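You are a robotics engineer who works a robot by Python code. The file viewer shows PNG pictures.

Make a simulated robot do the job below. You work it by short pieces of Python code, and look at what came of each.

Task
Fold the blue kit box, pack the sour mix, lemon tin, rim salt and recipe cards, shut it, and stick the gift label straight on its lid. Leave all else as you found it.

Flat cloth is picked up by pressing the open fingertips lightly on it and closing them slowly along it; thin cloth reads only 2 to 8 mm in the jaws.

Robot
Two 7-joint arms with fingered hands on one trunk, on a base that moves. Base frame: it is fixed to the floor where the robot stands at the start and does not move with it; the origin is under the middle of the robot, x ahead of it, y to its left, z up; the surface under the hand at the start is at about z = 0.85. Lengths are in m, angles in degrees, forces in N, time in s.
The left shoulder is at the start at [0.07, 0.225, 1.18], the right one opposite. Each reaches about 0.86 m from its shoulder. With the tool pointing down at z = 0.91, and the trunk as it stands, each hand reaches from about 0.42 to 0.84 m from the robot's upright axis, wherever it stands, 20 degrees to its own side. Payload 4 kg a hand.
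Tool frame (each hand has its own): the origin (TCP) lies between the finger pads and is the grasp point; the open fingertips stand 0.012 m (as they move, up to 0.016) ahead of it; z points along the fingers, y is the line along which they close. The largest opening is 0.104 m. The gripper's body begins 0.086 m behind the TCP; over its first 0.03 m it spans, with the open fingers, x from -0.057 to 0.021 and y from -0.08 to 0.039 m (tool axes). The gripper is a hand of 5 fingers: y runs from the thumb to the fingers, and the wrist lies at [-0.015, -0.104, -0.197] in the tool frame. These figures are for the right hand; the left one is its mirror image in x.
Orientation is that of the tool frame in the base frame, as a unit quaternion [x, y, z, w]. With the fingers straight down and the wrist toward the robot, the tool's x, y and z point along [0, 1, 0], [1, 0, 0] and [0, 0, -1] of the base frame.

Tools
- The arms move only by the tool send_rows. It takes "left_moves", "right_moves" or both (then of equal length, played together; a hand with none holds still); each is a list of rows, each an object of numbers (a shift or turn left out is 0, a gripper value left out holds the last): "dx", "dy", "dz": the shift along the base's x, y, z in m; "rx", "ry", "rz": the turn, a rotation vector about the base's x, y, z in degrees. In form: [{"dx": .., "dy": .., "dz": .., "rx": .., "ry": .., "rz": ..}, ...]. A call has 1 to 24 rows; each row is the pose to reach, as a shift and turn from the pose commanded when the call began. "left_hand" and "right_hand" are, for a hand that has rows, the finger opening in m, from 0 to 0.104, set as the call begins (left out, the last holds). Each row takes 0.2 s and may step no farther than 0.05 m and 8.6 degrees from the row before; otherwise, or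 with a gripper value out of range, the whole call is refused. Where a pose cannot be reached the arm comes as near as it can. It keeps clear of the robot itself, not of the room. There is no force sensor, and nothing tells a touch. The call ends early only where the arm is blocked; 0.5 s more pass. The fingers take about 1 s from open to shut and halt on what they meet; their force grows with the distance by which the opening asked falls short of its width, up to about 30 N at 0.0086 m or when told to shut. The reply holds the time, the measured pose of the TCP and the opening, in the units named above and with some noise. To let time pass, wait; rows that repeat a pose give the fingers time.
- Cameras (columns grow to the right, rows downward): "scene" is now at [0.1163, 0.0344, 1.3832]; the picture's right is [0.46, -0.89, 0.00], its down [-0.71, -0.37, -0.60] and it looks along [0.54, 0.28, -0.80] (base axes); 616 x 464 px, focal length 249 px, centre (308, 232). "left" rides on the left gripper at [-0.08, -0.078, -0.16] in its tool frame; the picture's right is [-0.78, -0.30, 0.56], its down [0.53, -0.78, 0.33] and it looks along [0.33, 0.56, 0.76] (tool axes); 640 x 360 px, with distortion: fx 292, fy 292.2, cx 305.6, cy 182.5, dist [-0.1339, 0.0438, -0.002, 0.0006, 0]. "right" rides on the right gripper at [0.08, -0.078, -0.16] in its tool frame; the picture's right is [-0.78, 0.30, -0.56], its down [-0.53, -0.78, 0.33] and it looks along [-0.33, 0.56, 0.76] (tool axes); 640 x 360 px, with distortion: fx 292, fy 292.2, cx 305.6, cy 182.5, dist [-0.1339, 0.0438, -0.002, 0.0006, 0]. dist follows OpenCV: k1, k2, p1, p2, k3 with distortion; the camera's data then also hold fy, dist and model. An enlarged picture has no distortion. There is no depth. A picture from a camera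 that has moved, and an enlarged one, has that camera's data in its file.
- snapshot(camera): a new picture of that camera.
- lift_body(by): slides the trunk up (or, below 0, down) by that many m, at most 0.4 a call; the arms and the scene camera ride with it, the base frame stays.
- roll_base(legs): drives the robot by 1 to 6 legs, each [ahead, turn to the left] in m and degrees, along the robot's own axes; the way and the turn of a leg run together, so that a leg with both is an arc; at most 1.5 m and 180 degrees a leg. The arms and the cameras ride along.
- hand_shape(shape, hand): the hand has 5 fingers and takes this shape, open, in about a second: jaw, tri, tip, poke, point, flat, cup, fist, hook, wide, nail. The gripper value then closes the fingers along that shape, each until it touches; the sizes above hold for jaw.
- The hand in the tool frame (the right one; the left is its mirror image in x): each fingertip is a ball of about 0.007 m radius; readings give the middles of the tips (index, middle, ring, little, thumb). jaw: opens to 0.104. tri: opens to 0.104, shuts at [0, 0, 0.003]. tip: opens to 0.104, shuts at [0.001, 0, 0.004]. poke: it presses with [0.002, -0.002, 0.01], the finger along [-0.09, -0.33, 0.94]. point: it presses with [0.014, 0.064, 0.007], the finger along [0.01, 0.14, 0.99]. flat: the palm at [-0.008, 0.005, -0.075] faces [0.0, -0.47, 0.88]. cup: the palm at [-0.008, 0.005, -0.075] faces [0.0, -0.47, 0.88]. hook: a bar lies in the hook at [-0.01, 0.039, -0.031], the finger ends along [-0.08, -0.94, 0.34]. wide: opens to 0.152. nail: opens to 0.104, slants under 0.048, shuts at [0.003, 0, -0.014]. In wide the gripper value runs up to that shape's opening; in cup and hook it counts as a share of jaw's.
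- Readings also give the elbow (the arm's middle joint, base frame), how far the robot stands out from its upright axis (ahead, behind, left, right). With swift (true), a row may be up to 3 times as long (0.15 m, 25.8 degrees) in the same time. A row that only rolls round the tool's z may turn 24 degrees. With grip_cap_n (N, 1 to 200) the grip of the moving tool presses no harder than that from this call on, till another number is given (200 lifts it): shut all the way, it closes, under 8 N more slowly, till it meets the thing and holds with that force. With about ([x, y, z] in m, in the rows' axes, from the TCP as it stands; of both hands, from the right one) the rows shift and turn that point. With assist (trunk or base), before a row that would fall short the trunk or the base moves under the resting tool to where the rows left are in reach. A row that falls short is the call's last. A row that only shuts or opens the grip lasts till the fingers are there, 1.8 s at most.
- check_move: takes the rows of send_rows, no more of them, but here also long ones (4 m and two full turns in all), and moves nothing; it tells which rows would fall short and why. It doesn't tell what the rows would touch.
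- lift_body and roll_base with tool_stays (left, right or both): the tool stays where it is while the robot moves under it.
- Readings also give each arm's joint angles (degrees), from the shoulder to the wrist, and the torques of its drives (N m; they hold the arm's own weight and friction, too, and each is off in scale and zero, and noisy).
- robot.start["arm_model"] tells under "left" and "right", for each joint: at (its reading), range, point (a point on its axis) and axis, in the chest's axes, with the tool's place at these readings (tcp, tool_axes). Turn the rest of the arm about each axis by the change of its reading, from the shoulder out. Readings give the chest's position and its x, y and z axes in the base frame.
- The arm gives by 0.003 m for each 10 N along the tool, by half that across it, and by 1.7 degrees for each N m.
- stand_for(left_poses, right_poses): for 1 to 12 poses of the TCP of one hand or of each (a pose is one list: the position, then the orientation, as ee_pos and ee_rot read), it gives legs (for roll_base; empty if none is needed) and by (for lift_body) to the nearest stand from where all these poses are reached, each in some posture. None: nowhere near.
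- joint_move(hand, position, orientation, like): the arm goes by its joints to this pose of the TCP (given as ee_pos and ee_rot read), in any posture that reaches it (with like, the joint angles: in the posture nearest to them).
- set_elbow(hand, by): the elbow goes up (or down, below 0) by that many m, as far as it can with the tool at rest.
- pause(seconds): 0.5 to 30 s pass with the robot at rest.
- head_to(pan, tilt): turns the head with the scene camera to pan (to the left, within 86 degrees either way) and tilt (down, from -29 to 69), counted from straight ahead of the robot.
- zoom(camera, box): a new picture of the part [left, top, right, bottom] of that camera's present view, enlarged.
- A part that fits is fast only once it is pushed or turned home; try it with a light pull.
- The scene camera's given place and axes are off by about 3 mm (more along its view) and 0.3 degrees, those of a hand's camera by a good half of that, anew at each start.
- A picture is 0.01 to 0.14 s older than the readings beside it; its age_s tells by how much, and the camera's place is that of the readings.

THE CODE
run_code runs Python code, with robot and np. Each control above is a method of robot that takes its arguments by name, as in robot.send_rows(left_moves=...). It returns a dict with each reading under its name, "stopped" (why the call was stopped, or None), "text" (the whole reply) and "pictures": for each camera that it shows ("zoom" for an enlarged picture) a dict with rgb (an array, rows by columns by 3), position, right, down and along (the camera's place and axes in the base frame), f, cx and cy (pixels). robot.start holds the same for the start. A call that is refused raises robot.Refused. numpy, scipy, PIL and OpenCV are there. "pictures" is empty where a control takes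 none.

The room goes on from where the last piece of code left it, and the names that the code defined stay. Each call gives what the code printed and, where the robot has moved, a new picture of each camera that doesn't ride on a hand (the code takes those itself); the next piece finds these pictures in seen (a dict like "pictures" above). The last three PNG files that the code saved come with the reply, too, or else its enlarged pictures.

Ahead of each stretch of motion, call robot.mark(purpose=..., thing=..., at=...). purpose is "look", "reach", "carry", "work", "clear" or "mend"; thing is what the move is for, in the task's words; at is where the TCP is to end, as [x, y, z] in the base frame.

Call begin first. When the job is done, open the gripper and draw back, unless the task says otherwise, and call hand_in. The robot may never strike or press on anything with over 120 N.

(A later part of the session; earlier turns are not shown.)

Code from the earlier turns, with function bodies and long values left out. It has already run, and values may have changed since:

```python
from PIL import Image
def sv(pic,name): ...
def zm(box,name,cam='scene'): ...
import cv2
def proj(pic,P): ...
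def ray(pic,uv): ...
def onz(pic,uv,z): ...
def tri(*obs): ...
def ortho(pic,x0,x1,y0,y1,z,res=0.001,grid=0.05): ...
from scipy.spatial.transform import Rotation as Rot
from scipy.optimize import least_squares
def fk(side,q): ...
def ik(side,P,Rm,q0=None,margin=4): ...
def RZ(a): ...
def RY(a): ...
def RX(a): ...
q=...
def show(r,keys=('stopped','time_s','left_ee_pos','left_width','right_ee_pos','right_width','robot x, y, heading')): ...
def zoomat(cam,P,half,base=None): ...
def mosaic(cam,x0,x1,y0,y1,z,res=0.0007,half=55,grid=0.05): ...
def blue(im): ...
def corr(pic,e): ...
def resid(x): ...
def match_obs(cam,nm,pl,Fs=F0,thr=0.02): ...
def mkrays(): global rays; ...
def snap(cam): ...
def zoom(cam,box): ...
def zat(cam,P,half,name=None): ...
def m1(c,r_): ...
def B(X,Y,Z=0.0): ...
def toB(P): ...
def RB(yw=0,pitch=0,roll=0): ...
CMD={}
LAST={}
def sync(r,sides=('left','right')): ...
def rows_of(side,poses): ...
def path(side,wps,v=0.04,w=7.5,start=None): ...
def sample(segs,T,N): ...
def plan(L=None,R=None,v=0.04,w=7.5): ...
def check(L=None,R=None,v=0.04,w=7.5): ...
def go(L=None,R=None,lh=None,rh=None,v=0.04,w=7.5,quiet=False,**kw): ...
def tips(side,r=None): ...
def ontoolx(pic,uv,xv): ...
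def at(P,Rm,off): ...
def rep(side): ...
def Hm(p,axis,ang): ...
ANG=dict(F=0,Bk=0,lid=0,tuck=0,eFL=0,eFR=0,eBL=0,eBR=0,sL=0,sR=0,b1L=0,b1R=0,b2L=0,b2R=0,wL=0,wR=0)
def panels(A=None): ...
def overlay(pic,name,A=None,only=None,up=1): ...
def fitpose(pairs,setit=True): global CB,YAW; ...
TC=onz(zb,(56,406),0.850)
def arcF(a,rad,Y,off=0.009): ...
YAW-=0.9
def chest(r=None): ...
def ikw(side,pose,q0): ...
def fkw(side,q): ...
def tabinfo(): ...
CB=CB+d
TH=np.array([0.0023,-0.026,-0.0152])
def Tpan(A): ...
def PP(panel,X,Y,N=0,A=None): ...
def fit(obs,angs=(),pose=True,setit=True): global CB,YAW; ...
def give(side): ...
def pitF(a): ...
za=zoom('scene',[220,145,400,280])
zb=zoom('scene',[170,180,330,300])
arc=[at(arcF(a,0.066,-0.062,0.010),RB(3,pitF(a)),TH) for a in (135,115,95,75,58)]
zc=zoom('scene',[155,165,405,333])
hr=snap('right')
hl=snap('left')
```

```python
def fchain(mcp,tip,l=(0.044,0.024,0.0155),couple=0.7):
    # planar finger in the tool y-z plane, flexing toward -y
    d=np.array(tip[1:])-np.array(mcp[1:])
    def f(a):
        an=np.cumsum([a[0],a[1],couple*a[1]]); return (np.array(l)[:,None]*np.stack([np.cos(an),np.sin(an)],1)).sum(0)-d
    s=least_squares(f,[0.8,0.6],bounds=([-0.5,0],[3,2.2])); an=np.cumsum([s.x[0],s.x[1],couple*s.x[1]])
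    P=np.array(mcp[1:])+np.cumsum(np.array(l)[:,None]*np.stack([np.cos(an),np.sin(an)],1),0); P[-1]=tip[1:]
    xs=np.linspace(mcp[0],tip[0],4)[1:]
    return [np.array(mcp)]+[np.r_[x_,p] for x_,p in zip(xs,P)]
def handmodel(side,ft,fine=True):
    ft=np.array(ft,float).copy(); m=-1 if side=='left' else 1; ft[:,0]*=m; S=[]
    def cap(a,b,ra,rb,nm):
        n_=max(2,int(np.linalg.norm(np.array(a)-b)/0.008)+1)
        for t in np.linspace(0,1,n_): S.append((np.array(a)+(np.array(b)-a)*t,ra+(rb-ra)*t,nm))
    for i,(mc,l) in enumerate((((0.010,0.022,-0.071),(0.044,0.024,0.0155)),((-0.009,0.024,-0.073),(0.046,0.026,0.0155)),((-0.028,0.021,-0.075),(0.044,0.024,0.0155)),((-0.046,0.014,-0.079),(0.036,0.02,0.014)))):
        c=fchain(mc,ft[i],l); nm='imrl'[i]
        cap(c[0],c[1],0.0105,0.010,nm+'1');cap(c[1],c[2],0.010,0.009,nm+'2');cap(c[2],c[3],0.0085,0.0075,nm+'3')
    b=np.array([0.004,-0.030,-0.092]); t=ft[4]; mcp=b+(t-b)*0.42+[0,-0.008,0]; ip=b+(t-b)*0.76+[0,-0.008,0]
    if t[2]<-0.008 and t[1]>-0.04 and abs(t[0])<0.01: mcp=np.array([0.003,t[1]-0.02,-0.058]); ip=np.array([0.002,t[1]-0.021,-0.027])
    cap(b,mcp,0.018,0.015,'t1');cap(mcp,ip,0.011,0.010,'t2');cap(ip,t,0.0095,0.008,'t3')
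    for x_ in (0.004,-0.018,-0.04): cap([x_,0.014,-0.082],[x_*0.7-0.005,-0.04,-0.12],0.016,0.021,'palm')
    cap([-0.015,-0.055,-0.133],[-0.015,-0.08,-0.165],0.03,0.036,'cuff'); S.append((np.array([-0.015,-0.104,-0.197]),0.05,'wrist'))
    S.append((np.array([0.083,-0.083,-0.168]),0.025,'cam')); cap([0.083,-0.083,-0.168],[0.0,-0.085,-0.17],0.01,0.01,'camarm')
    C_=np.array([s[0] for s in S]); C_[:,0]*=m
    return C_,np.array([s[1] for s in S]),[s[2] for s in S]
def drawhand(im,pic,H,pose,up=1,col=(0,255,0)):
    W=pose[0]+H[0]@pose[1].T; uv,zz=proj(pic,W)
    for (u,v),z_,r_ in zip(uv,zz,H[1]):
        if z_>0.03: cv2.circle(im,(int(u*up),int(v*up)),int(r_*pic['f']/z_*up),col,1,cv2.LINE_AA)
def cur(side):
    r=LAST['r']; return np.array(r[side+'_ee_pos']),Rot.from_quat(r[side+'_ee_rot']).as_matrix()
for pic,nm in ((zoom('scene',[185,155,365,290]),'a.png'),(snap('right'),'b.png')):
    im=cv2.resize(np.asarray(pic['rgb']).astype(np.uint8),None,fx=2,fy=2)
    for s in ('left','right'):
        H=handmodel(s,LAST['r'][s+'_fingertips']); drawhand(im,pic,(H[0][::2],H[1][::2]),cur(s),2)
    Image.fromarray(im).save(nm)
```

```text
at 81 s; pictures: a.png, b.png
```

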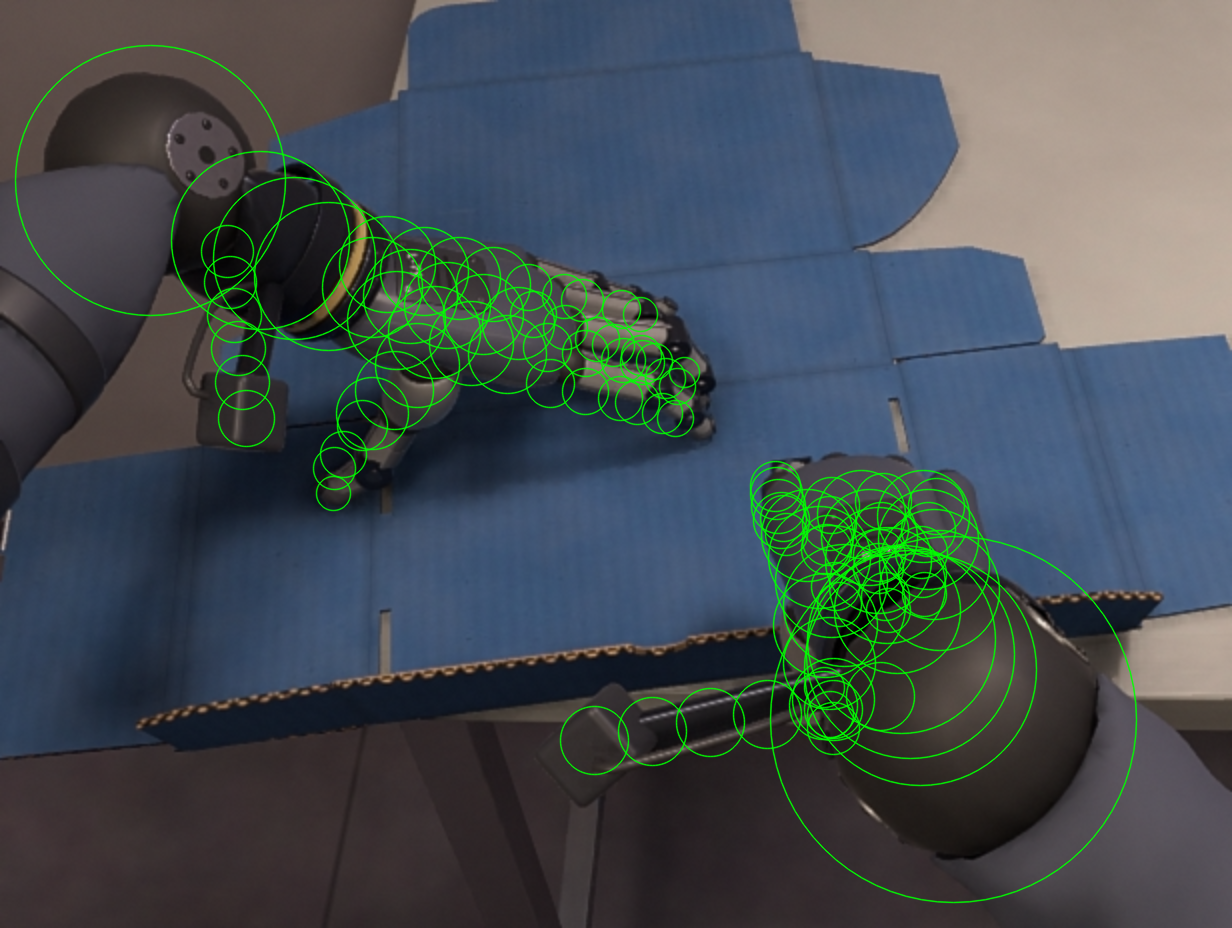

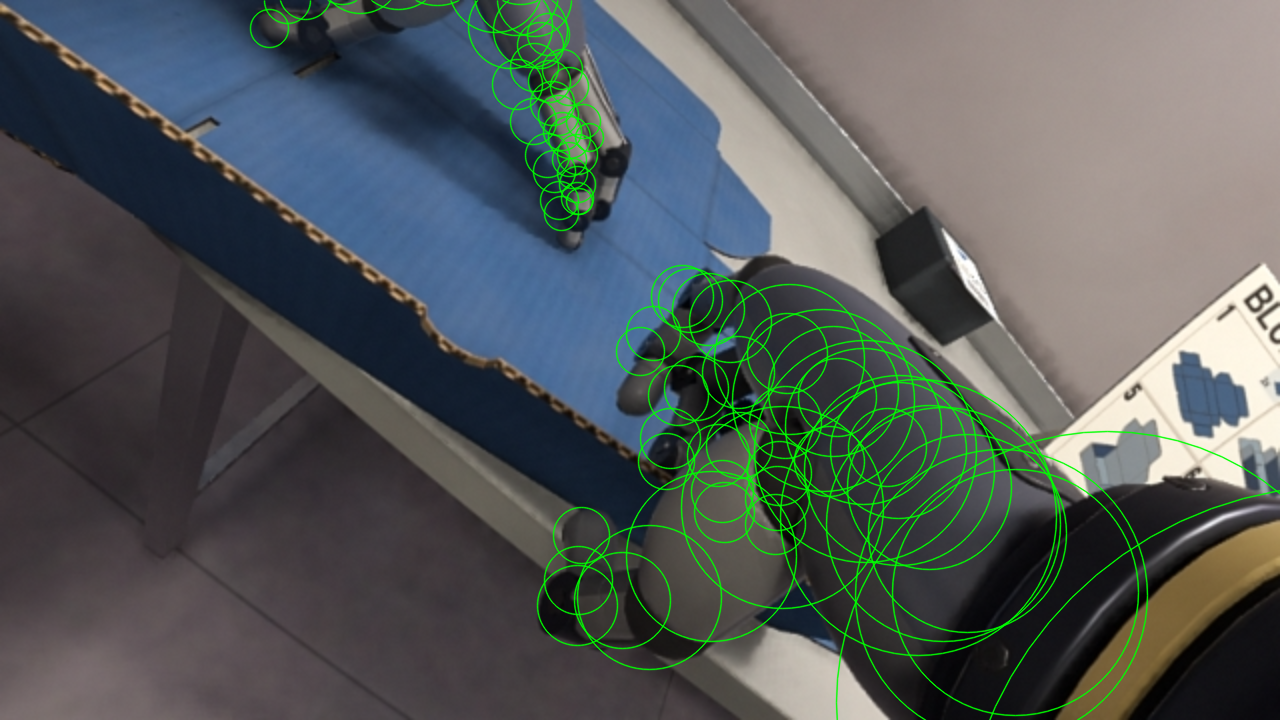

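```python
import matplotlib; matplotlib.use('Agg'); import matplotlib.pyplot as plt
from matplotlib.path import Path as MPath
_hm=handmodel
def handmodel(side,ft):
    C_,r_,n_=_hm(side,ft); r_=r_.copy(); r_[n_.index('wrist')]=0.04; return C_,r_,n_
def jawtips(side,w):
    m=-1 if side=='left' else 1
    t=np.array([[0.006,0.007+w/2,0.004],[-0.011,0.007+w/2,0.004],[-0.028,0.008+w/2,0],[-0.043,0.009+w*0.46,-0.012-w*0.07],[0,-0.008-w/2,0.003]]); t[:,0]*=m; return t
def polydist(P,poly):
    o=poly[0]; n_=np.cross(poly[1]-o,poly[-1]-o)
    if np.linalg.norm(n_)<1e-6: n_=np.cross(poly[2]-o,poly[-1]-o)
    n_/=np.linalg.norm(n_); u=(poly[-1]-o)/np.linalg.norm(poly[-1]-o); v=np.cross(n_,u)
    Q=np.stack([(P-o)@u,(P-o)@v],1); h=(P-o)@n_; pl=np.stack([(poly-o)@u,(poly-o)@v],1)
    ins=MPath(pl).contains_points(Q); d=np.full(len(P),9.)
    for a,b in zip(pl,np.roll(pl,-1,0)):
        t=np.clip((Q-a)@(b-a)/((b-a)@(b-a)),0,1); d=np.minimum(d,np.linalg.norm(Q-a-t[:,None]*(b-a),axis=1))
    return np.hypot(np.where(ins,0,d),h)
def clear(H,pose,A=None,thr=0.004,other=None,skip=()):
    W=pose[0]+H[0]@pose[1].T; P=(W-CB)@RZ(YAW); out={}
    D={nm:polydist(P,pts)-H[1]-0.0008 for nm,pts in panels(A).items() if not nm.startswith('slot') and nm not in skip}
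    T=(W-TC)@RZ(5.0); D['table']=np.linalg.norm(np.stack([np.maximum(-T[:,0],0),np.maximum(T[:,1],0),np.maximum(np.maximum(W[:,2]-0.849,0.82-W[:,2]),0)],1),axis=1)-H[1]
    if other is not None:
        W2=other[1][0]+other[0][0]@other[1][1].T; D['other']=(np.linalg.norm(W[:,None]-W2[None],axis=2)-other[0][1][None]).min(1)-H[1]
    for nm,d in D.items():
        for part in set(np.array(H[2])[d<thr]): out[nm+':'+part]=int(round(1000*d[np.array(H[2])==part].min()))
    return dict(sorted(out.items(),key=lambda kv:kv[1])[:7])
def RD(z,y):
    z=np.array(z,float); z/=np.linalg.norm(z); y=np.array(y,float); y-=z*(y@z); y/=np.linalg.norm(y); return RZ(YAW)@np.stack([np.cross(y,z),y,z],1)
def Rfork(roll,tilt,yw=0):
    # tool z to the right; roll 0 = palm up; tilt>0 turns the tips toward the card; yw>0 turns them away from the hinge
    Rb=np.stack([[-1,0,0],[0,0,-1],[0,-1,0]],1).astype(float)
    return RZ(YAW)@RY(-roll)@Rb@Rot.from_euler('x',tilt,degrees=True).as_matrix()@Rot.from_euler('y',-yw,degrees=True).as_matrix()
ANG.update(F=71,eFL=0,eFR=0)
W_=0.075; HF=handmodel('left',jawtips('left',W_)); MID=jawtips('left',W_)[1]
print(np.round(RZ(-YAW)@Rfork(0,0,20),2),np.round(RZ(-YAW)@Rfork(90,15,0),2))
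keys=[(dict(Bk=0,lid=0,wL=0),'wL',232,165,-14,0,0,20),
      (dict(Bk=12,lid=7,wL=8),'wL',228,158,-9,18,0,20),
      (dict(Bk=25,lid=13,wL=12),'wL',212,130,-9,38,0,15),
      (dict(Bk=40,lid=14,wL=6),'lid',195,108,-9,54,5,5),
      (dict(Bk=65,lid=17,wL=4),'lid',188,105,-9,80,8,0),
      (dict(Bk=90,lid=22,wL=4),'lid',185,105,-9,105,10,0),
      (dict(Bk=115,lid=28,wL=4),'lid',185,105,-9,128,12,0),
      (dict(Bk=135,lid=35,wL=4),'lid',185,105,-9,148,15,0)]
def stand_ik(side,pose,st,q0):
    c=np.array([st[0],st[1],st[3]]); A=RZ(st[2]); return ik(side,A.T@(pose[0]-c),A.T@pose[1],q0)
ST=(-0.22,0.25,10,1.28); q=[30,30,-30,80,60,-40,-90]
for A,pn,X,Y,N,ro,ti,yw in keys:
    ps=at(PP(pn,X,Y,N,A),Rfork(ro,ti,yw),MID); q,e=stand_ik('left',ps,ST,q)
    print(A,np.round(toB(ps[0])*1000),clear(HF,ps,A),np.round(q),round(e,2))
```

```text
Traceback (most recent call last):
  File "code66", line 2, in <module>
    import matplotlib; matplotlib.use('Agg'); import matplotlib.pyplot as plt
    ^^^^^^^^^^^^^^^^^
ModuleNotFoundError: No module named 'matplotlib'
at 81 s; pictures: none, as the robot has not moved
```

```python
def inpoly(Q,pl):
    ins=np.zeros(len(Q),bool)
    for a,b in zip(pl,np.roll(pl,-1,0)):
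        if abs(b[1]-a[1])>1e-12: ins^=((a[1]>Q[:,1])!=(b[1]>Q[:,1]))&(Q[:,0]<(b[0]-a[0])*(Q[:,1]-a[1])/(b[1]-a[1])+a[0])
    return ins
_hm=handmodel
def handmodel(side,ft):
    C_,r_,n_=_hm(side,ft); r_=r_.copy(); r_[n_.index('wrist')]=0.04; return C_,r_,n_
def jawtips(side,w):
    m=-1 if side=='left' else 1
    t=np.array([[0.006,0.007+w/2,0.004],[-0.011,0.007+w/2,0.004],[-0.028,0.008+w/2,0],[-0.043,0.009+w*0.46,-0.012-w*0.07],[0,-0.008-w/2,0.003]]); t[:,0]*=m; return t
def polydist(P,poly):
    o=poly[0]; n_=sum(np.cross(a-o,b-o) for a,b in zip(poly[1:-1],poly[2:]))
    n_/=np.linalg.norm(n_); u=(poly[-1]-o)/np.linalg.norm(poly[-1]-o); v=np.cross(n_,u)
    Q=np.stack([(P-o)@u,(P-o)@v],1); h=(P-o)@n_; pl=np.stack([(poly-o)@u,(poly-o)@v],1)
    ins=inpoly(Q,pl); d=np.full(len(P),9.)
    for a,b in zip(pl,np.roll(pl,-1,0)):
        t=np.clip((Q-a)@(b-a)/((b-a)@(b-a)),0,1); d=np.minimum(d,np.linalg.norm(Q-a-t[:,None]*(b-a),axis=1))
    return np.hypot(np.where(ins,0,d),h)
def clear(H,pose,A=None,thr=0.004,other=None,skip=()):
    W=pose[0]+H[0]@pose[1].T; P=(W-CB)@RZ(YAW); out={}
    D={nm:polydist(P,pts)-H[1]-0.0008 for nm,pts in panels(A).items() if not nm.startswith('slot') and nm not in skip}
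    T=(W-TC)@RZ(5.0); D['table']=np.linalg.norm(np.stack([np.maximum(-T[:,0],0),np.maximum(T[:,1],0),np.maximum(np.maximum(W[:,2]-0.849,0.82-W[:,2]),0)],1),axis=1)-H[1]
    if other is not None:
        W2=other[1][0]+other[0][0]@other[1][1].T; D['other']=(np.linalg.norm(W[:,None]-W2[None],axis=2)-other[0][1][None]).min(1)-H[1]
    for nm,d in D.items():
        for part in set(np.array(H[2])[d<thr]): out[nm+':'+part]=int(round(1000*d[np.array(H[2])==part].min()))
    return ' '.join('%s=%d'%kv for kv in sorted(out.items(),key=lambda kv:kv[1])[:8])
def RD(z,y):
    z=np.array(z,float); z/=np.linalg.norm(z); y=np.array(y,float); y-=z*(y@z); y/=np.linalg.norm(y); return RZ(YAW)@np.stack([np.cross(y,z),y,z],1)
def Rfork(roll,tilt,yw=0):
    Rb=np.stack([[-1,0,0],[0,0,-1],[0,-1,0]],1).astype(float)
    return RZ(YAW)@RY(-roll)@Rb@Rot.from_euler('x',tilt,degrees=True).as_matrix()@Rot.from_euler('y',-yw,degrees=True).as_matrix()
ANG.update(F=71,eFL=0,eFR=0)
W_=0.075; HF=handmodel('left',jawtips('left',W_)); MID=jawtips('left',W_)[1]
print(np.round(RZ(-YAW)@Rfork(0,0,20),2),np.round(RZ(-YAW)@Rfork(90,15,0),2))
keys=[(dict(Bk=0,lid=0,wL=0),'wL',232,165,-14,0,0,20),
      (dict(Bk=12,lid=7,wL=8),'wL',228,158,-9,18,0,20),
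      (dict(Bk=25,lid=13,wL=12),'wL',212,130,-9,38,0,15),
      (dict(Bk=40,lid=14,wL=6),'lid',195,108,-9,54,5,5),
      (dict(Bk=65,lid=17,wL=4),'lid',188,105,-9,80,8,0),
      (dict(Bk=90,lid=22,wL=4),'lid',185,105,-9,105,10,0),
      (dict(Bk=115,lid=28,wL=4),'lid',185,105,-9,128,12,0),
      (dict(Bk=135,lid=35,wL=4),'lid',185,105,-9,148,15,0)]
def stand_ik(side,pose,st,q0):
    c=np.array([st[0],st[1],st[3]]); A=RZ(st[2]); return ik(side,A.T@(pose[0]-c),A.T@pose[1],q0)
ST=(-0.22,0.25,10,1.28); q=[30,30,-30,80,60,-40,-90]
for A,pn,X,Y,N,ro,ti,yw in keys:
    ps=at(PP(pn,X,Y,N,A),Rfork(ro,ti,yw),MID); q,e=stand_ik('left',ps,ST,q)
    print(list(A.values()),np.round(toB(ps[0])*1000),clear(HF,ps,A),np.round(q),round(e,2))
```

```text
[[-0.94  0.    0.34]
 [-0.34  0.   -0.94]
 [ 0.   -1.    0.  ]] [[-0.    0.97 -0.26]
 [-0.   -0.26 -0.97]
 [-1.   -0.    0.  ]]
[0, 0, 0] [241. 173.  30.]  [  63.   29. -100.   25.  -15.   58. -107.] 0.0
[12, 7, 8] [218. 166.  81.] wL:r3=1 wL:m3=1 wL:i3=2 wL:l3=2 [  61.   46.  -92.   58.  -16.   35. -120.] 0.0
[25, 13, 12] [177. 138. 101.] eBL:l2=0 eBL:l1=0 wL:m3=1 wL:r3=2 wL:i3=2 wL:l3=2 [  48.   50.  -75.   72.  -15.   26. -145.] 0.0
[40, 14, 6] [140. 117. 107.] eBL:l1=-10 eBL:l2=-5 wL:i1=-4 eBL:palm=-1 lid:i3=1 lid:m3=1 eBL:l3=1 Bk:l3=2 [  41.   49.  -67.   73.  -17.   33. -166.] 0.0
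[65, 17, 4] [ 87. 115. 115.] eBL:l1=-11 wL:i1=-5 eBL:l2=-3 eBL:palm=-2 lid:i3=1 lid:m3=1 lid:r3=2 eBL:l3=2 [  10.   22.   -1.   80.  -74.   60. -168.] 0.0
[90, 22, 4] [ 37. 117. 104.] eBL:l1=-10 eBL:palm=-5 eBL:l2=-3 lid:r3=0 wL:i1=0 lid:m3=1 Bk:l3=2 eBL:l3=2 [   1.   12.   13.   97.  -90.   68. -168.] 6.93
[115, 28, 4] [ -6. 118.  75.] eBL:l1=-10 eBL:l2=-5 eBL:palm=-3 lid:r3=-2 eBL:l3=-2 Bk:l3=-1 iL:cuff=0 lid:m3=1 [  30.   50.  -75.   72. -160.  -66.  -95.] 0.0
[135, 35, 4] [-27. 120.  38.] iL:cuff=-31 eBL:l1=-11 sL:t3=-8 sL:t2=-8 iL:palm=-7 eBL:l2=-5 base:t3=-4 lid:r3=-4 [  34.   45.  -84.   61. -160.  -80. -115.] 0.0
at 81 s; pictures: none, as the robot has not moved
```

```python
def dists(H,pose,PN,other=None):
    W=pose[0]+H[0]@pose[1].T; P=(W-CB)@RZ(YAW)
    D={nm:polydist(P,pts)-H[1]-0.0008 for nm,pts in PN.items()}
    T=(W-TC)@RZ(5.0); D['table']=np.linalg.norm(np.stack([np.maximum(-T[:,0],0),np.maximum(T[:,1],0),np.maximum(np.maximum(W[:,2]-0.849,0.82-W[:,2]),0)],1),axis=1)-H[1]
    if other is not None:
        W2=other[1][0]+other[0][0]@other[1][1].T; D['other']=(np.linalg.norm(W[:,None]-W2[None],axis=2)-other[0][1][None]).min(1)-H[1]-0.01
    return D
def optpose(H,A,P,off,R_,marg=0.004,wp=1.0,wr=0.25,other=None,free=(),use=None):
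    PN={k:v for k,v in panels(A).items() if not k.startswith('slot') and (use is None or k in use)}
    mg=np.array([0.0 if n_ in free else marg for n_ in H[2]])
    def ps(x): return at(P+x[:3]/1000,Rot.from_rotvec(np.radians(x[3:])).as_matrix()@R_,off)
    def f(x):
        D=dists(H,ps(x),PN,other); pen=np.concatenate([np.maximum(mg-d,0) for d in D.values()])*1000
        return np.r_[pen*1.5,x[:3]*wp,x[3:]*wr]
    s=least_squares(f,np.zeros(6),diff_step=None,max_nfev=30); return ps(s.x),s.x
W_=0.06; JT=jawtips('left',W_); HF=handmodel('left',JT); MID=JT[1]; RING=JT[2]
keys=[(dict(Bk=0,lid=0,wL=0),'wL',238,165,-16,MID,20,0,25),
      (dict(Bk=12,lid=7,wL=8),'wL',230,158,-10,MID,25,0,20),
      (dict(Bk=25,lid=13,wL=12),'wL',215,132,-9,MID,38,5,10),
      (dict(Bk=40,lid=14,wL=6),'lid',198,110,-9,MID,54,12,-5),
      (dict(Bk=65,lid=17,wL=4),'lid',192,108,-9,MID,78,16,-10),
      (dict(Bk=90,lid=22,wL=4),'lid',175,108,-9,RING,98,18,-12),
      (dict(Bk=115,lid=26,wL=4),'lid',175,108,-9,RING,112,18,-18),
      (dict(Bk=135,lid=30,wL=4),'lid',175,108,-9,RING,122,18,-24)]
ST=(-0.22,0.25,10,1.28); q=[30,40,-40,80,140,-50,40]; FP=[]
for A,pn,X,Y,N,off,ro,ti,yw in keys:
    ps,dx=optpose(HF,A,PP(pn,X,Y,N,A),off,Rfork(ro,ti,yw),free=('i3','m3','r3','l3'),use=('lid','wL','Bk','eBL','sL','iL','base','F','eFL')); q,e=stand_ik('left',ps,ST,q); FP.append(ps)
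    print(list(A.values()),np.round(dx),np.round(toB(ps[0])*1000),clear(HF,ps,A),'|',np.round(q),round(e,2))
```

```text
[0, 0, 0] [0. 0. 0. 0. 0. 0.] [233. 173.  22.] wL:i3=2 | [ 41.  33. -51.  42. 133. -43.  62.] 0.0
[12, 7, 8] [0. 0. 0. 0. 0. 0.] [218. 166.  73.] wL:i3=1 wL:m3=2 | [ 41.  40. -52.  56. 131. -41.  65.] 0.0
[25, 13, 12] [0. 0. 0. 0. 0. 0.] [185. 143.  97.] wL:m3=1 wL:r3=2 wL:i3=2 | [ 37.  40. -47.  60. 133. -47.  48.] 0.0
[40, 14, 6] [ 0.  0. -0. -1. -0. -0.] [149. 121. 105.] lid:i3=0 lid:m3=1 wL:i3=2 wL:m3=2 lid:r3=3 wL:r3=3 wL:palm=4 | [ 38.  38. -44.  58. 131. -57.  26.] 0.0
[65, 17, 4] [ 0.  0. -0. -0.  0. -0.] [ 97. 120. 119.] lid:i3=1 lid:m3=1 lid:r3=2 wL:r3=2 wL:m3=3 wL:palm=4 | [ 27.  42. -35.  73. 132. -54.   3.] 0.0
[90, 22, 4] [0. 0. 0. 0. 0. 0.] [ 44. 114. 117.] lid:r3=1 lid:m3=1 Bk:l3=3 wL:r3=3 wL:l3=3 | [ 13.  43. -25.  85. 132. -50. -19.] 0.0
[115, 26, 4] [-0.  0. -0. -6. -7.  0.] [ -4. 113.  92.] lid:r3=0 wL:l3=0 Bk:l3=1 eBL:l3=1 wL:r3=3 lid:m3=4 wL:t1=4 | [ -2.  34. -12.  89. 134. -54. -48.] 0.0
[135, 30, 4] [ -0.  -0.  -1.  25. -12.  -3.] [-30. 114.  54.] wL:t1=-13 wL:t2=-8 lid:m3=-2 lid:r3=0 lid:i3=0 wL:r3=3 | [-10.  43. -13. 108. 108. -36. -57.] 0.0
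at 81 s; pictures: none, as the robot has not moved
```

```python
for ro,ti,yw,w_ in ((140,25,-15,0.06),(135,28,-20,0.075),(145,25,-20,0.05),(130,30,-25,0.085)):
    JT=jawtips('left',w_); H_=handmodel('left',JT); A=dict(Bk=135,lid=30,wL=4)
    ps,dx=optpose(H_,A,PP('lid',175,108,-9,A),JT[2],Rfork(ro,ti,yw),free=('i3','m3','r3','l3'),use=('lid','wL','Bk','eBL','sL','iL','base','F','eFL'))
    print(ro,ti,yw,w_,np.round(dx),np.round(toB(ps[0])*1000),clear(H_,ps,A))
# poses wanted after the roll, mapped back to the present stand
r=LAST['r']; st0=r['robot x, y, heading']; st1=(-0.2196,0.244,10.0)
def premap(ps): 
    Rr=RZ(st0[2]-st1[2]); return (Rr@(ps[0]-[st1[0],st1[1],0])+[st0[0],st0[1],0],Rr@ps[1])
Lpre=premap((B(0.17,0.25,0.13),Rfork(45,-15,30))); Rpre=premap((B(0.0,-0.13,0.12),RB(85,14)))
Lw=[(CMD['left'][0]+[0,0,0.08],CMD['left'][1]),Lpre]; Rw=[(CMD['right'][0]+[0,0,0.06],CMD['right'][1]),Rpre]
c=check(L=Lw,R=Rw)
P_=plan(Lw,Rw); HL_=handmodel('left',jawtips('left',0.1)); HR_=handmodel('right',r['right_fingertips'])
for a,b in zip(P_['left'],P_['right']): print(clear(HL_,a,thr=0.01,other=(HR_,b)),'||',clear(HR_,b,thr=0.006))
```

```text
140 25 -15 0.06 [-0.  0. -0. -5. -6. -3.] [-28. 119.  52.] lid:r3=0 Bk:l3=2 lid:m3=2 eBL:l3=3 wL:r3=3 wL:l3=3 wL:t1=4
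135 28 -20 0.075 [-0.  0. -0. -4. -5. -3.] [-33. 123.  49.] lid:r3=0 lid:m3=2 wL:r3=3 Bk:l3=4 wL:t1=4 wL:l3=4
145 25 -20 0.05 [-0.  0. -0. -7. -8. -6.] [-24. 115.  49.] lid:r3=0 lid:m3=0 lid:i3=2 wL:r3=3 wL:t1=4 iL:cuff=4
130 30 -25 0.085 [-0.  0. -0. -3. -4. -6.] [-37. 128.  51.] lid:r3=1 lid:m3=3 wL:r3=3 wL:t1=4
24 rows; every row is in reach
left fingertips at the last pose, as now bent (base frame): [[0.329, 0.605, 0.927], [0.322, 0.596, 0.914], [0.313, 0.59, 0.901], [0.288, 0.595, 0.888], [0.217, 0.549, 1.035]]
right fingertips at the last pose, as now bent (base frame): [[0.146, 0.191, 0.991], [0.157, 0.156, 1.017], [0.173, 0.15, 1.024], [0.185, 0.148, 1.03], [0.146, 0.142, 0.98]]
 || 
 || 
 || 
 || 
 || 
 || 
 || 
 || 
 || 
 || 
 || 
 || 
 || 
 || 
 || 
 || 
 || 
 || 
 || 
 || 
 || 
 || 
 || 
 ||
at 81 s; pictures: scene
```

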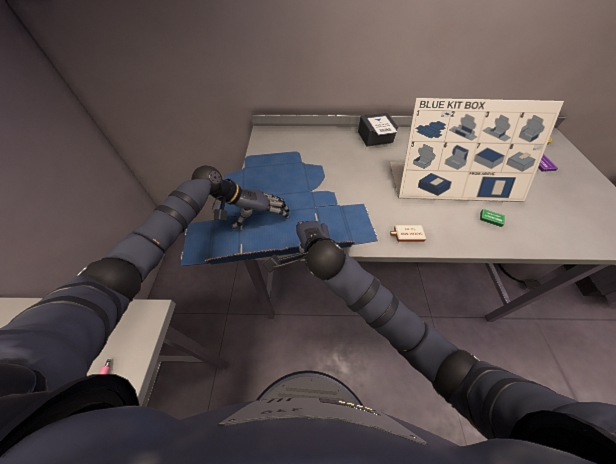

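```python
def trace(side,poses,every=4):
    q=LAST['r'][side+'_joint angles']; out=[]
    for i,ps in enumerate(poses):
        q,e=ikw(side,ps,q)
        if i%every==every-1 or i==len(poses)-1: print(i,np.round(q),round(e,2))
    return q
q=trace('left',P_['left'])
if q[6]>-20 and q[5]<0:
    robot.mark(purpose='reach',thing='blue kit box back wall and lid',at=FP[0][0].tolist())
    r=go(L=Lw,R=Rw,lh=0.06,w=8.3)
    r=robot.hand_shape(shape='flat',hand='right'); print(r['right_fingertips'])
    r=robot.roll_base(legs=[[0.11,8.3]]); LAST['r']=r; sync(r); show(r); print(r['right_fingertips'],r['left_fingertips'])
    overlay(zoom('scene',[170,160,450,371]),'a.png',up=2); overlay(snap('left'),'b.png'); sv(snap('right'),'c.png')
```

```text
3 [ 44.  32. -33.  68.  82. -76. -48.] 0.0
7 [ 42.  32. -25.  58.  93. -76. -37.] 0.0
11 [ 36.  33. -17.  55. 102. -72. -21.] 0.0
15 [ 27.  34. -10.  60. 109. -63.   1.] 0.0
19 [ 16.  35.  -6.  71. 111. -47.  28.] 0.0
23 [  8.  42. -12.  85. 104. -25.  68.] 0.0
left N 22 box [ 94.1 170.1 130.1] err [ 0.7 -0.5  0.1] 0.3deg w 0.0593 q [8.3, 42.6, -12.5, 85.2, 105.1, -24.2, 68.0]
right N 22 box [-131.1 -179.   121.1] err [-2.   1.4  1.1] 0.3deg w 0.0358 q [39.5, 38.5, -44.6, 100.0, 92.0, -68.0, -50.4]
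[[0.0112, 0.0915, -0.0199], [-0.0113, 0.1001, -0.0133], [-0.0321, 0.089, -0.0158], [-0.0555, 0.0668, -0.0283], [0.0468, 0.0528, -0.0453]]
{'stopped': None, 'time_s': 89.1, 'left_ee_pos': [0.3372, 0.658, 0.9814], 'left_width': 0.0593, 'right_ee_pos': [0.2594, 0.2489, 0.9712], 'right_width': 0.0, 'robot x, y, heading': [-0.2229, 0.2451, 10.0]}
[[0.0121, 0.0969, -0.0248], [-0.0109, 0.106, -0.0203], [-0.0337, 0.0964, -0.0238], [-0.0544, 0.0752, -0.0362], [0.0398, 0.0573, -0.0476]] [[-0.0061, 0.0371, 0.0046], [0.0107, 0.0371, 0.0027], [0.0281, 0.0381, 0.0], [0.0421, 0.0399, -0.0118], [-0.0001, -0.0383, 0.0033]]
at 89 s; pictures: scene, a.png, b.png, c.png
```

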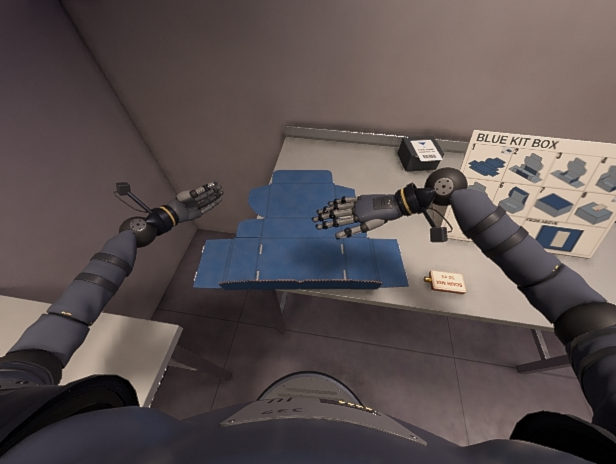

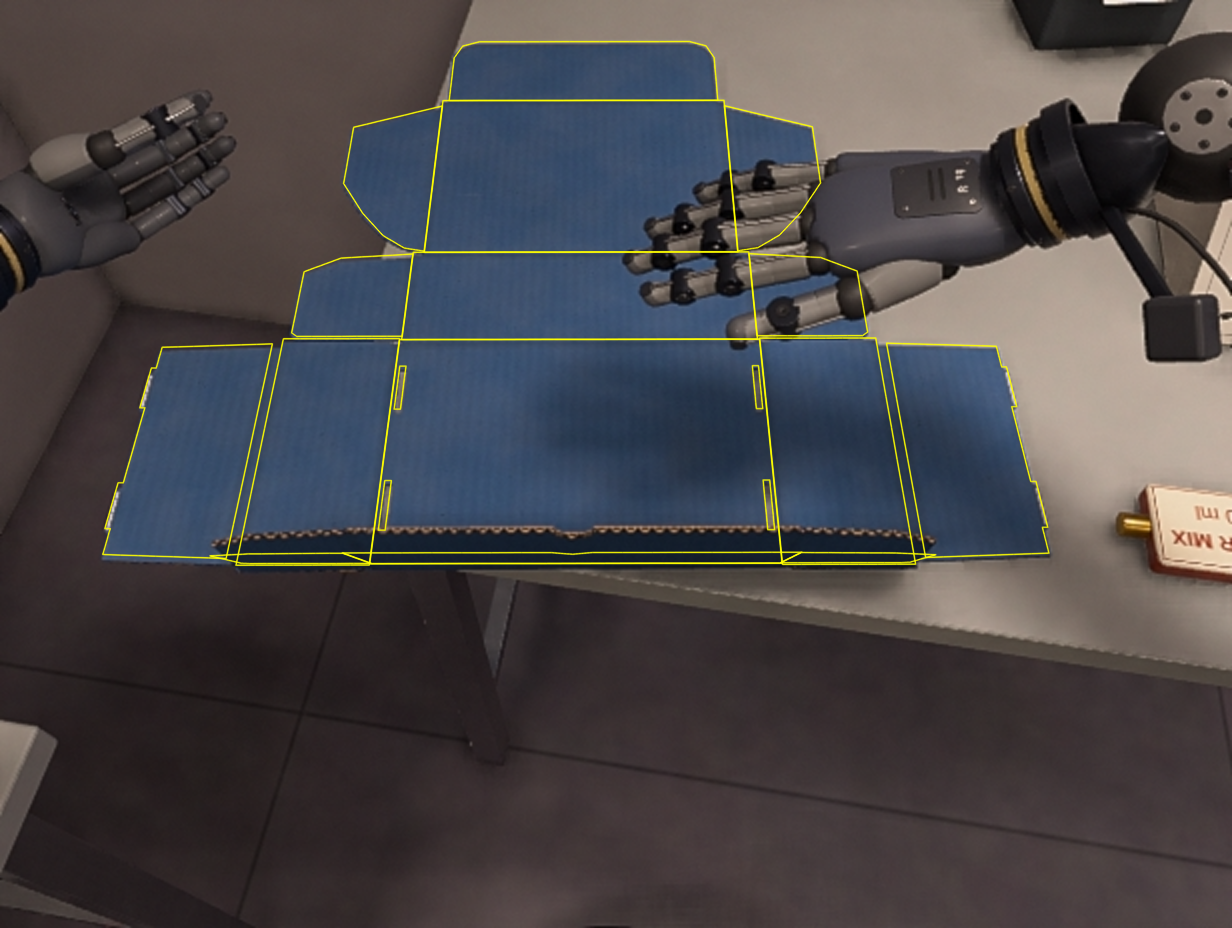

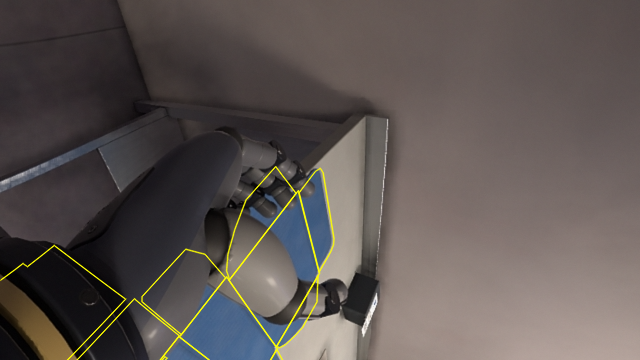

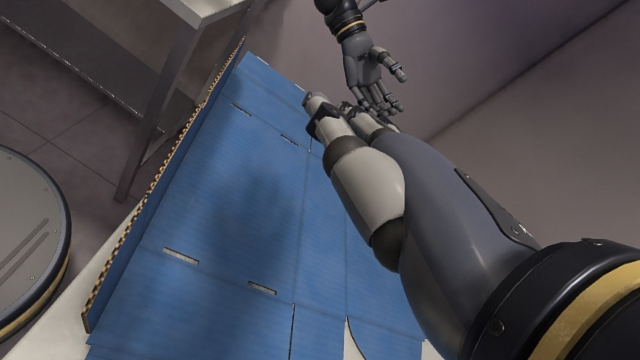

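```python
zb=zoom('scene',[185,215,315,313]); sv(zb,'a.png'); za=zoom('scene',[290,215,420,313]); sv(za,'b.png'); hr=zoom('right',[40,20,400,340]); sv(hr,'c.png')
```

```text
at 89 s; pictures: a.png, b.png, c.png
```

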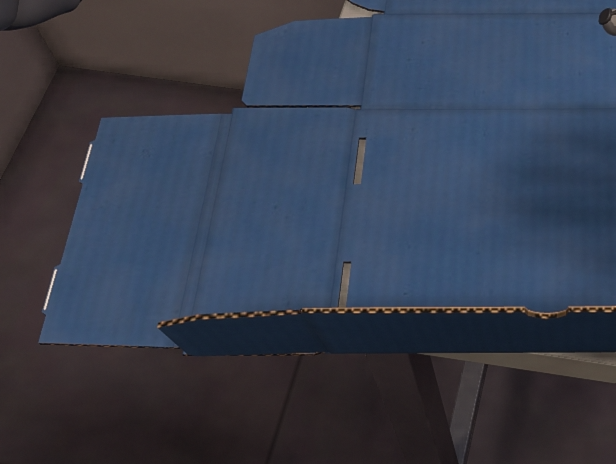

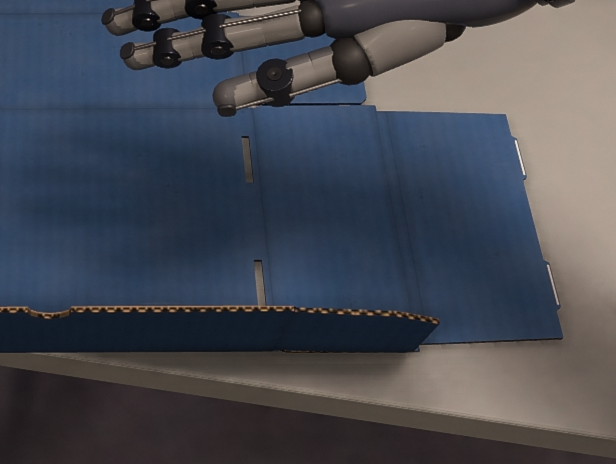

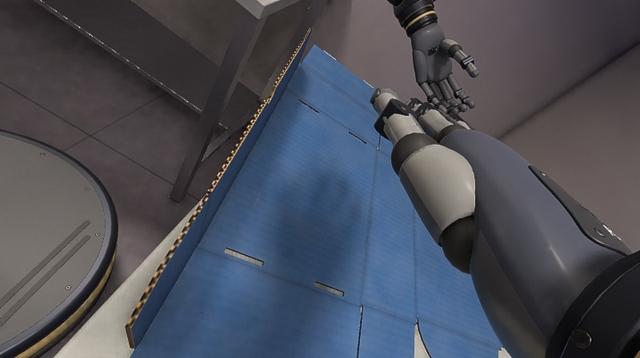

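```python
fit([(za,(505,114),'base',(76,-287)),(za,(562,339),'base',(-76,-287)),(zb,(254,36),'base',(142,200)),(zb,(362,138),'base',(60.3,119.8)),(za,(245,137),'base',(60.3,-119.8)),(zb,(527,311),'F',(-160,11)),(za,(71,310),'F',(-160,-11)),(zb,(158,326),'eFL',(-142,200)),(za,(439,321),'eFR',(-142,-200)),(hr,(128,323),'eFR',(-142,-200)),(hr,(310,30),'eFL',(-142,200))],['F','eFL','eFR'])
tabinfo()
```

```text
pose [ 0.2284  0.3758 14.106 ] {'F': np.float64(81.6), 'eFL': np.float64(-0.9), 'eFR': np.float64(0.6)} res [-0.9  1.2 -0.9  0.1  0.6 -0.2 -0.4 -0.3 -0.6 -0.1 -2.5 -0.2 -1.1  0.2
 -1.1 -1.3 -1.7 -1.6 -2.1  4.8 -0.6 -0.8]
table corner [-55. 179.  -2.] front pt [-111. -173.   -2.] left pt [118. 153.  -2.]
at 89 s; pictures: none, as the robot has not moved
```

```python
FLAT=np.array(LAST['r']['right_fingertips']); 
_hm2=handmodel
def handmodel(side,ft):
    C_,r_,n_=_hm2(side,ft); ft=np.array(ft)
    if abs(ft[4][0])>0.025:   # thumb aside
        m=np.sign(ft[4][0]); b=np.array([0.014*m,-0.022,-0.098]); idx=[i for i,k in enumerate(n_) if k[0]=='t']
        for j,i in enumerate(idx): C_[i]=b+(ft[4]-b)*j/(len(idx)-1); r_[i]=0.014-0.006*j/(len(idx)-1)
    return C_,r_,n_
HFL=handmodel('right',FLAT)
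for yw,p_,Y in ((90,17,0.0),(95,17,0.0),(95,19,-0.015),(98,19,-0.03)):
    ps=at(B(-0.008,Y,0.006),RB(yw,p_),FLAT[1])
    print(yw,p_,Y,'|',clear(HFL,ps,dict(Bk=0),thr=0.008),'|',clear(HFL,ps,dict(Bk=135,lid=30)),'|',clear(HFL,ps,dict(Bk=135,lid=15),skip=('base',)),np.round(ikw('right',ps,LAST['r']['right_joint angles'])[0]))
```

```text
90 17 0.0 | base:m3=-2 base:r3=-2 base:i3=-1 table:m3=2 table:r3=2 base:m2=3 base:i2=3 table:i3=3 | wR:palm=-14 wR:cuff=-9 eBR:palm=-7 Bk:palm=-4 lid:palm=-3 base:m3=-2 base:r3=-2 base:i3=-1 | wR:cuff=-9 wR:palm=-9 eBR:palm=-7 Bk:palm=-4 lid:palm=-2 table:r3=2 table:m3=2 Bk:l1=3 [ 28.  28. -49.  79.  92. -61. -78.]
95 17 0.0 | base:m3=-2 base:r3=-2 base:i3=-1 table:m3=2 table:r3=2 base:m2=3 base:i2=3 table:i3=3 | eBR:palm=-19 wR:palm=-14 Bk:palm=-13 lid:palm=-5 Bk:l1=-4 eBR:cuff=-4 base:m3=-2 base:r3=-2 | eBR:palm=-19 Bk:palm=-13 wR:palm=-10 lid:palm=-5 Bk:l1=-4 eBR:cuff=-4 wR:cuff=-2 table:r3=2 [ 31.  25. -49.  74.  94. -66. -83.]
95 19 -0.015 | base:m3=-2 base:r3=-2 base:i3=-1 base:m2=2 base:i2=2 base:r2=2 table:m3=2 table:r3=2 | eBR:palm=-19 Bk:palm=-6 wR:palm=-3 base:m3=-2 base:r3=-2 base:i3=-1 Bk:l1=-1 eBR:cuff=0 | eBR:palm=-19 Bk:palm=-6 Bk:l1=-1 eBR:cuff=0 eBR:l1=0 wR:palm=1 table:r3=2 table:m3=2 [ 30.  26. -47.  72.  97. -68. -87.]
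98 19 -0.03 | base:m3=-2 base:r3=-2 base:i3=-1 base:m2=2 base:i2=2 base:r2=2 table:m3=2 table:r3=2 | eBR:palm=-20 eBR:l1=-5 Bk:palm=-4 Bk:l1=-3 base:m3=-2 base:r3=-2 base:i3=-1 eBR:cuff=-1 | eBR:palm=-20 eBR:l1=-5 Bk:palm=-4 Bk:l1=-3 eBR:cuff=-1 table:r3=2 table:m3=2 table:i3=3 [ 32.  25. -46.  68.  98. -72. -91.]
at 89 s; pictures: none, as the robot has not moved
```

```python
res=[]
PN1={k:v for k,v in panels(dict(Bk=135,lid=28)).items() if k in('Bk','lid','wR','eBR','F','eFR','tuck','sR','iR')}
for X in (-0.03,-0.02,-0.01):
  for Y in (-0.05,-0.035,-0.02,0):
    for yw in (84,88,92,96):
      for p_ in (17,20,22):
        ps=at(B(X,Y,0.006),RB(yw,p_),FLAT[1]); D=dists(HFL,ps,PN1); res.append((round(min(d.min() for k,d in D.items() if k!='table')*1000,1),X,Y,yw,p_))
res.sort(reverse=True); print(res[:14])
```

```text
[(np.float64(9.2), -0.01, -0.05, 84, 20), (np.float64(8.9), -0.01, -0.035, 84, 22), (np.float64(8.1), -0.01, -0.02, 84, 22), (np.float64(8.1), -0.01, -0.035, 84, 20), (np.float64(7.1), -0.01, -0.05, 84, 22), (np.float64(6.7), -0.01, -0.05, 88, 22), (np.float64(6.4), -0.02, -0.05, 92, 22), (np.float64(6.0), -0.01, -0.035, 88, 22), (np.float64(5.9), -0.01, -0.05, 84, 17), (np.float64(5.7), -0.02, -0.035, 92, 22), (np.float64(5.2), -0.02, -0.05, 92, 20), (np.float64(4.8), -0.01, -0.02, 88, 22), (np.float64(4.8), -0.01, -0.05, 88, 20), (np.float64(3.9), -0.02, -0.02, 92, 22)]
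at 89 s; pictures: none, as the robot has not moved
```

```python
JT=np.array(LAST['r']['left_fingertips']); HF=handmodel('left',JT); MID=JT[1]; RING=JT[2]
RH=RB(84,21)
Rw=[at(B(-0.01,-0.02,0.03),RH,FLAT[1]),at(B(-0.01,-0.02,-0.006),RH,FLAT[1])+(0.008,)]
Rf=Rfork(22,0,25)
Lw=[at(B(0.215,0.225,0.02),Rfork(30,-5,27),MID),at(B(0.22,0.215,-0.02),Rf,MID)+(0.02,),at(B(0.238,0.166,-0.019),Rf,MID)+(0.015,)]
P_=plan(Lw,Rw)
for a,b in zip(P_['left'],P_['right']): print(clear(HF,a,thr=0.008),'||',clear(HFL,b,skip=('base',)))
c=check(L=Lw,R=Rw)
if 'every row is in reach' in c['text']:
    r=go(L=Lw,R=Rw); give('right'); print(np.round([toB(p)*1000 for p in tips('right')],1),r['right_fingertips'],r['right_joint torques']); print(np.round([toB(p)*1000 for p in tips('left')],1))
    overlay(zoom('scene',[170,130,450,341]),'a.png',up=2); sv(snap('left'),'b.png'); sv(snap('right'),'c.png')
```

```text
|| 
 || 
 || 
 || 
 || 
 || 
 || 
wL:i3=5 || table:m3=-3 table:r3=-3 table:i3=-2 table:i2=0 table:r2=0 table:m2=1 table:l3=1 table:i1=3
wL:i3=5 || table:m3=-8 table:r3=-8 table:i3=-8 table:m2=-7 table:i2=-7 table:r2=-7 table:l3=-7 table:i1=-4
9 rows; every row is in reach
left fingertips at the last pose, as now bent (base frame): [[0.432, 0.604, 0.839], [0.419, 0.595, 0.833], [0.406, 0.587, 0.826], [0.389, 0.588, 0.818], [0.4, 0.595, 0.906]]
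right fingertips at the last pose, as now bent (base frame): [[0.204, 0.341, 0.848], [0.225, 0.354, 0.846], [0.249, 0.348, 0.847], [0.274, 0.326, 0.85], [0.183, 0.292, 0.854]]
left N 9 box [232.2 171.9  19.7] err [ 0.4 -1.   1.1] 0.1deg w 0.0593 q [34.8, 25.8, -23.4, 40.7, 107.3, -51.2, 64.6]
right N 9 box [ -28.3 -109.8  -57.2] err [2.  0.8 5.7] 1.6deg w 0.0 q [21.5, 29.8, -43.5, 80.3, 97.1, -56.4, -83.2]
right give tool mm [-2.1  2.5 -5.2] rot tool deg [-1.39 -0.59 -0.42] box mm [2.1 0.3 5.7]
[[-32.4 -27.6   6.3]
 [ -9.3 -18.5   5.4]
 [ 12.5 -31.1   6.7]
 [ 30.7 -59.7   5.6]
 [-65.2 -71.    8.1]] [[0.0116, 0.0994, -0.0279], [-0.0104, 0.1095, -0.0225], [-0.0334, 0.1004, -0.0273], [-0.0544, 0.0752, -0.0362], [0.0398, 0.0573, -0.0476]] [7.77, 4.3, 2.26, 2.47, -0.76, -0.06, -0.06]
[[253.  170.3 -11.9]
 [238.1 164.9 -17.9]
 [222.8 160.  -25.1]
 [207.1 164.8 -33.4]
 [219.2 169.1  55.8]]
at 91 s; pictures: scene, a.png, b.png, c.png
```

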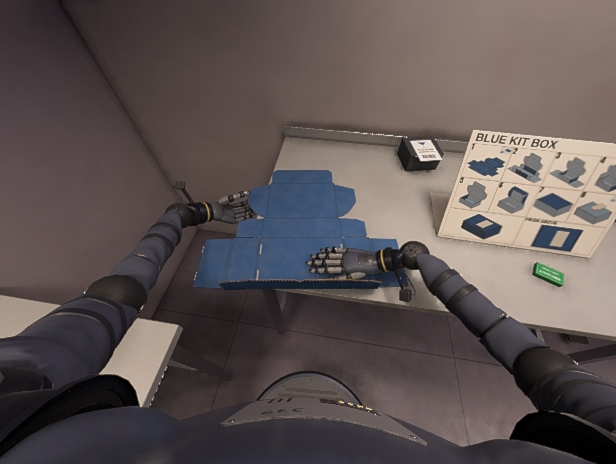

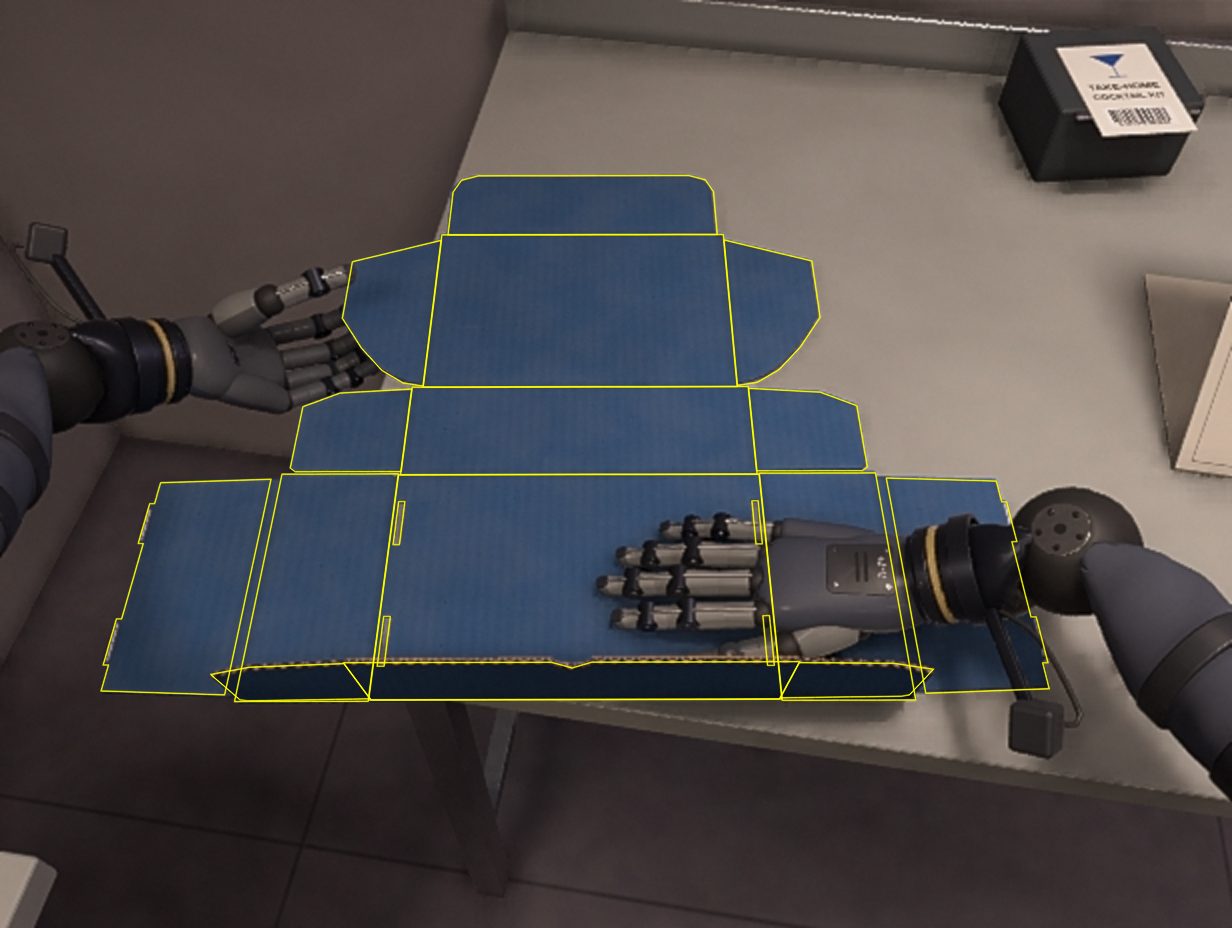

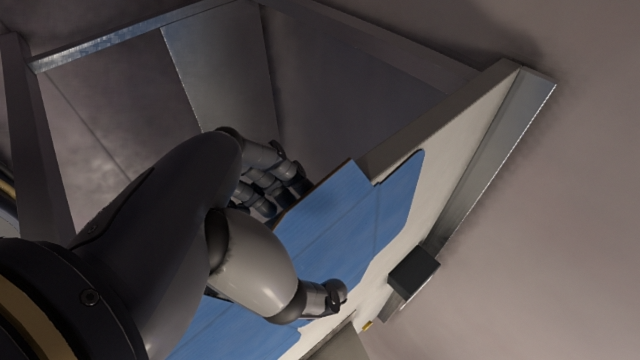

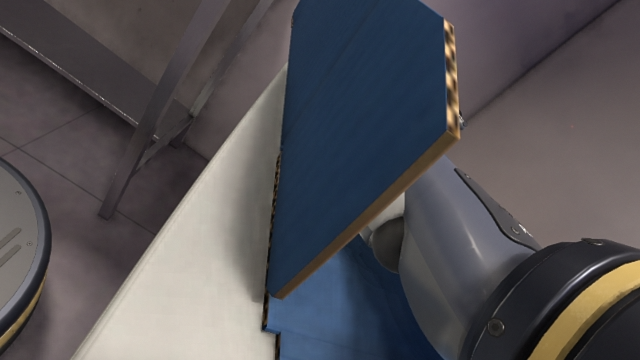

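```python
keys=[(dict(Bk=3,lid=2,wL=3),'wL',236,164,-14,MID,22,0,25),
      (dict(Bk=12,lid=7,wL=8),'wL',230,158,-10,MID,25,0,20),
      (dict(Bk=25,lid=13,wL=12),'wL',215,132,-9,MID,38,5,10),
      (dict(Bk=40,lid=14,wL=6),'lid',198,108,-9,MID,54,12,-5),
      (dict(Bk=65,lid=17,wL=4),'lid',192,105,-9,MID,78,16,-10),
      (dict(Bk=90,lid=22,wL=4),'lid',175,105,-9,RING,100,19,-12),
      (dict(Bk=115,lid=26,wL=4),'lid',175,105,-9,RING,120,22,-15),
      (dict(Bk=135,lid=30,wL=4),'lid',175,105,-9,RING,140,25,-15)]
def forkposes(keys):
    FP=[]
    for A,pn,X,Y,N,off,ro,ti,yw in keys:
        ps,dx=optpose(HF,A,PP(pn,X,Y,N,A),off,Rfork(ro,ti,yw),free=('i3','m3','r3','l3'),use=('lid','wL','Bk','eBL','sL','iL','base','F','eFL')); FP.append(ps)
        print(list(A.values()),np.round(dx),clear(HF,ps,A,thr=0.002))
    return FP
FP=forkposes(keys)
c=check(L=FP,v=0.02)
if 'every row is in reach' in c['text']:
    robot.mark(purpose='work',thing='blue kit box back wall',at=FP[-1][0].tolist())
    r=go(R=[at(B(-0.01,-0.02,-0.015),RB(84,18.5),FLAT[1])],v=0.005); give('right'); print(np.round([toB(p)*1000 for p in tips('right')],1),r['right_joint torques'])
    r=go(L=FP[:4],v=0.018); give('left')
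    overlay(zoom('scene',[170,110,450,321]),'a.png',keys[3][0],up=2); overlay(snap('left'),'b.png',keys[3][0])
```

```text
[3, 2, 3] [0. 0. 0. 0. 0. 0.] wL:i3=1
[12, 7, 8] [0. 0. 0. 0. 0. 0.] wL:i3=1 wL:m3=2
[25, 13, 12] [0. 0. 0. 0. 0. 0.] wL:i3=1 wL:m3=1 wL:r3=2
[40, 14, 6] [ 0.  0. -0. -2. -0. -1.] lid:i3=0 lid:m3=1
[65, 17, 4] [ 0.  0. -0. -2.  0. -2.] lid:i3=1 lid:m3=1
[90, 22, 4] [ 0.  0.  0. -0.  0. -1.] lid:r3=1 lid:m3=1
[115, 26, 4] [-0.  0. -0. -3. -6. -0.] lid:r3=1
[135, 30, 4] [-0.  0. -0. -5. -6. -6.] lid:r3=0
22 rows; every row is in reach
left fingertips at the last pose, as now bent (base frame): [[0.19, 0.468, 0.934], [0.204, 0.474, 0.926], [0.218, 0.482, 0.919], [0.229, 0.497, 0.919], [0.153, 0.491, 0.872]]
right N 2 box [ -28.5 -110.   -56.6] err [ 1.5  2.9 11.3] 3.1deg w 0.0 q [21.8, 30.1, -44.0, 80.9, 96.1, -55.9, -82.0]
right give tool mm [-1.9  6.1 -9.9] rot tool deg [-3.05 -0.66 -0.4 ] box mm [ 2.2  2.4 11.3]
[[-32.5 -27.    5.7]
 [ -9.4 -17.9   4.7]
 [ 11.4 -30.5   6. ]
 [ 31.5 -58.2   5.6]
 [-64.7 -71.1   8.4]] [5.53, 6.46, 0.29, -0.86, -2.38, -0.08, -0.07]
left N 10 box [149.1 120.1 105.4] err [-0.4  1.1  0.3] 0.3deg w 0.0598 q [32.0, 29.2, -21.3, 56.2, 111.5, -67.7, 30.4]
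left give tool mm [-0.2 -0.5 -1. ] rot tool deg [-0.1   0.15  0.23] box mm [-0.1  1.1  0.3]
at 95 s; pictures: scene, a.png, b.png
```

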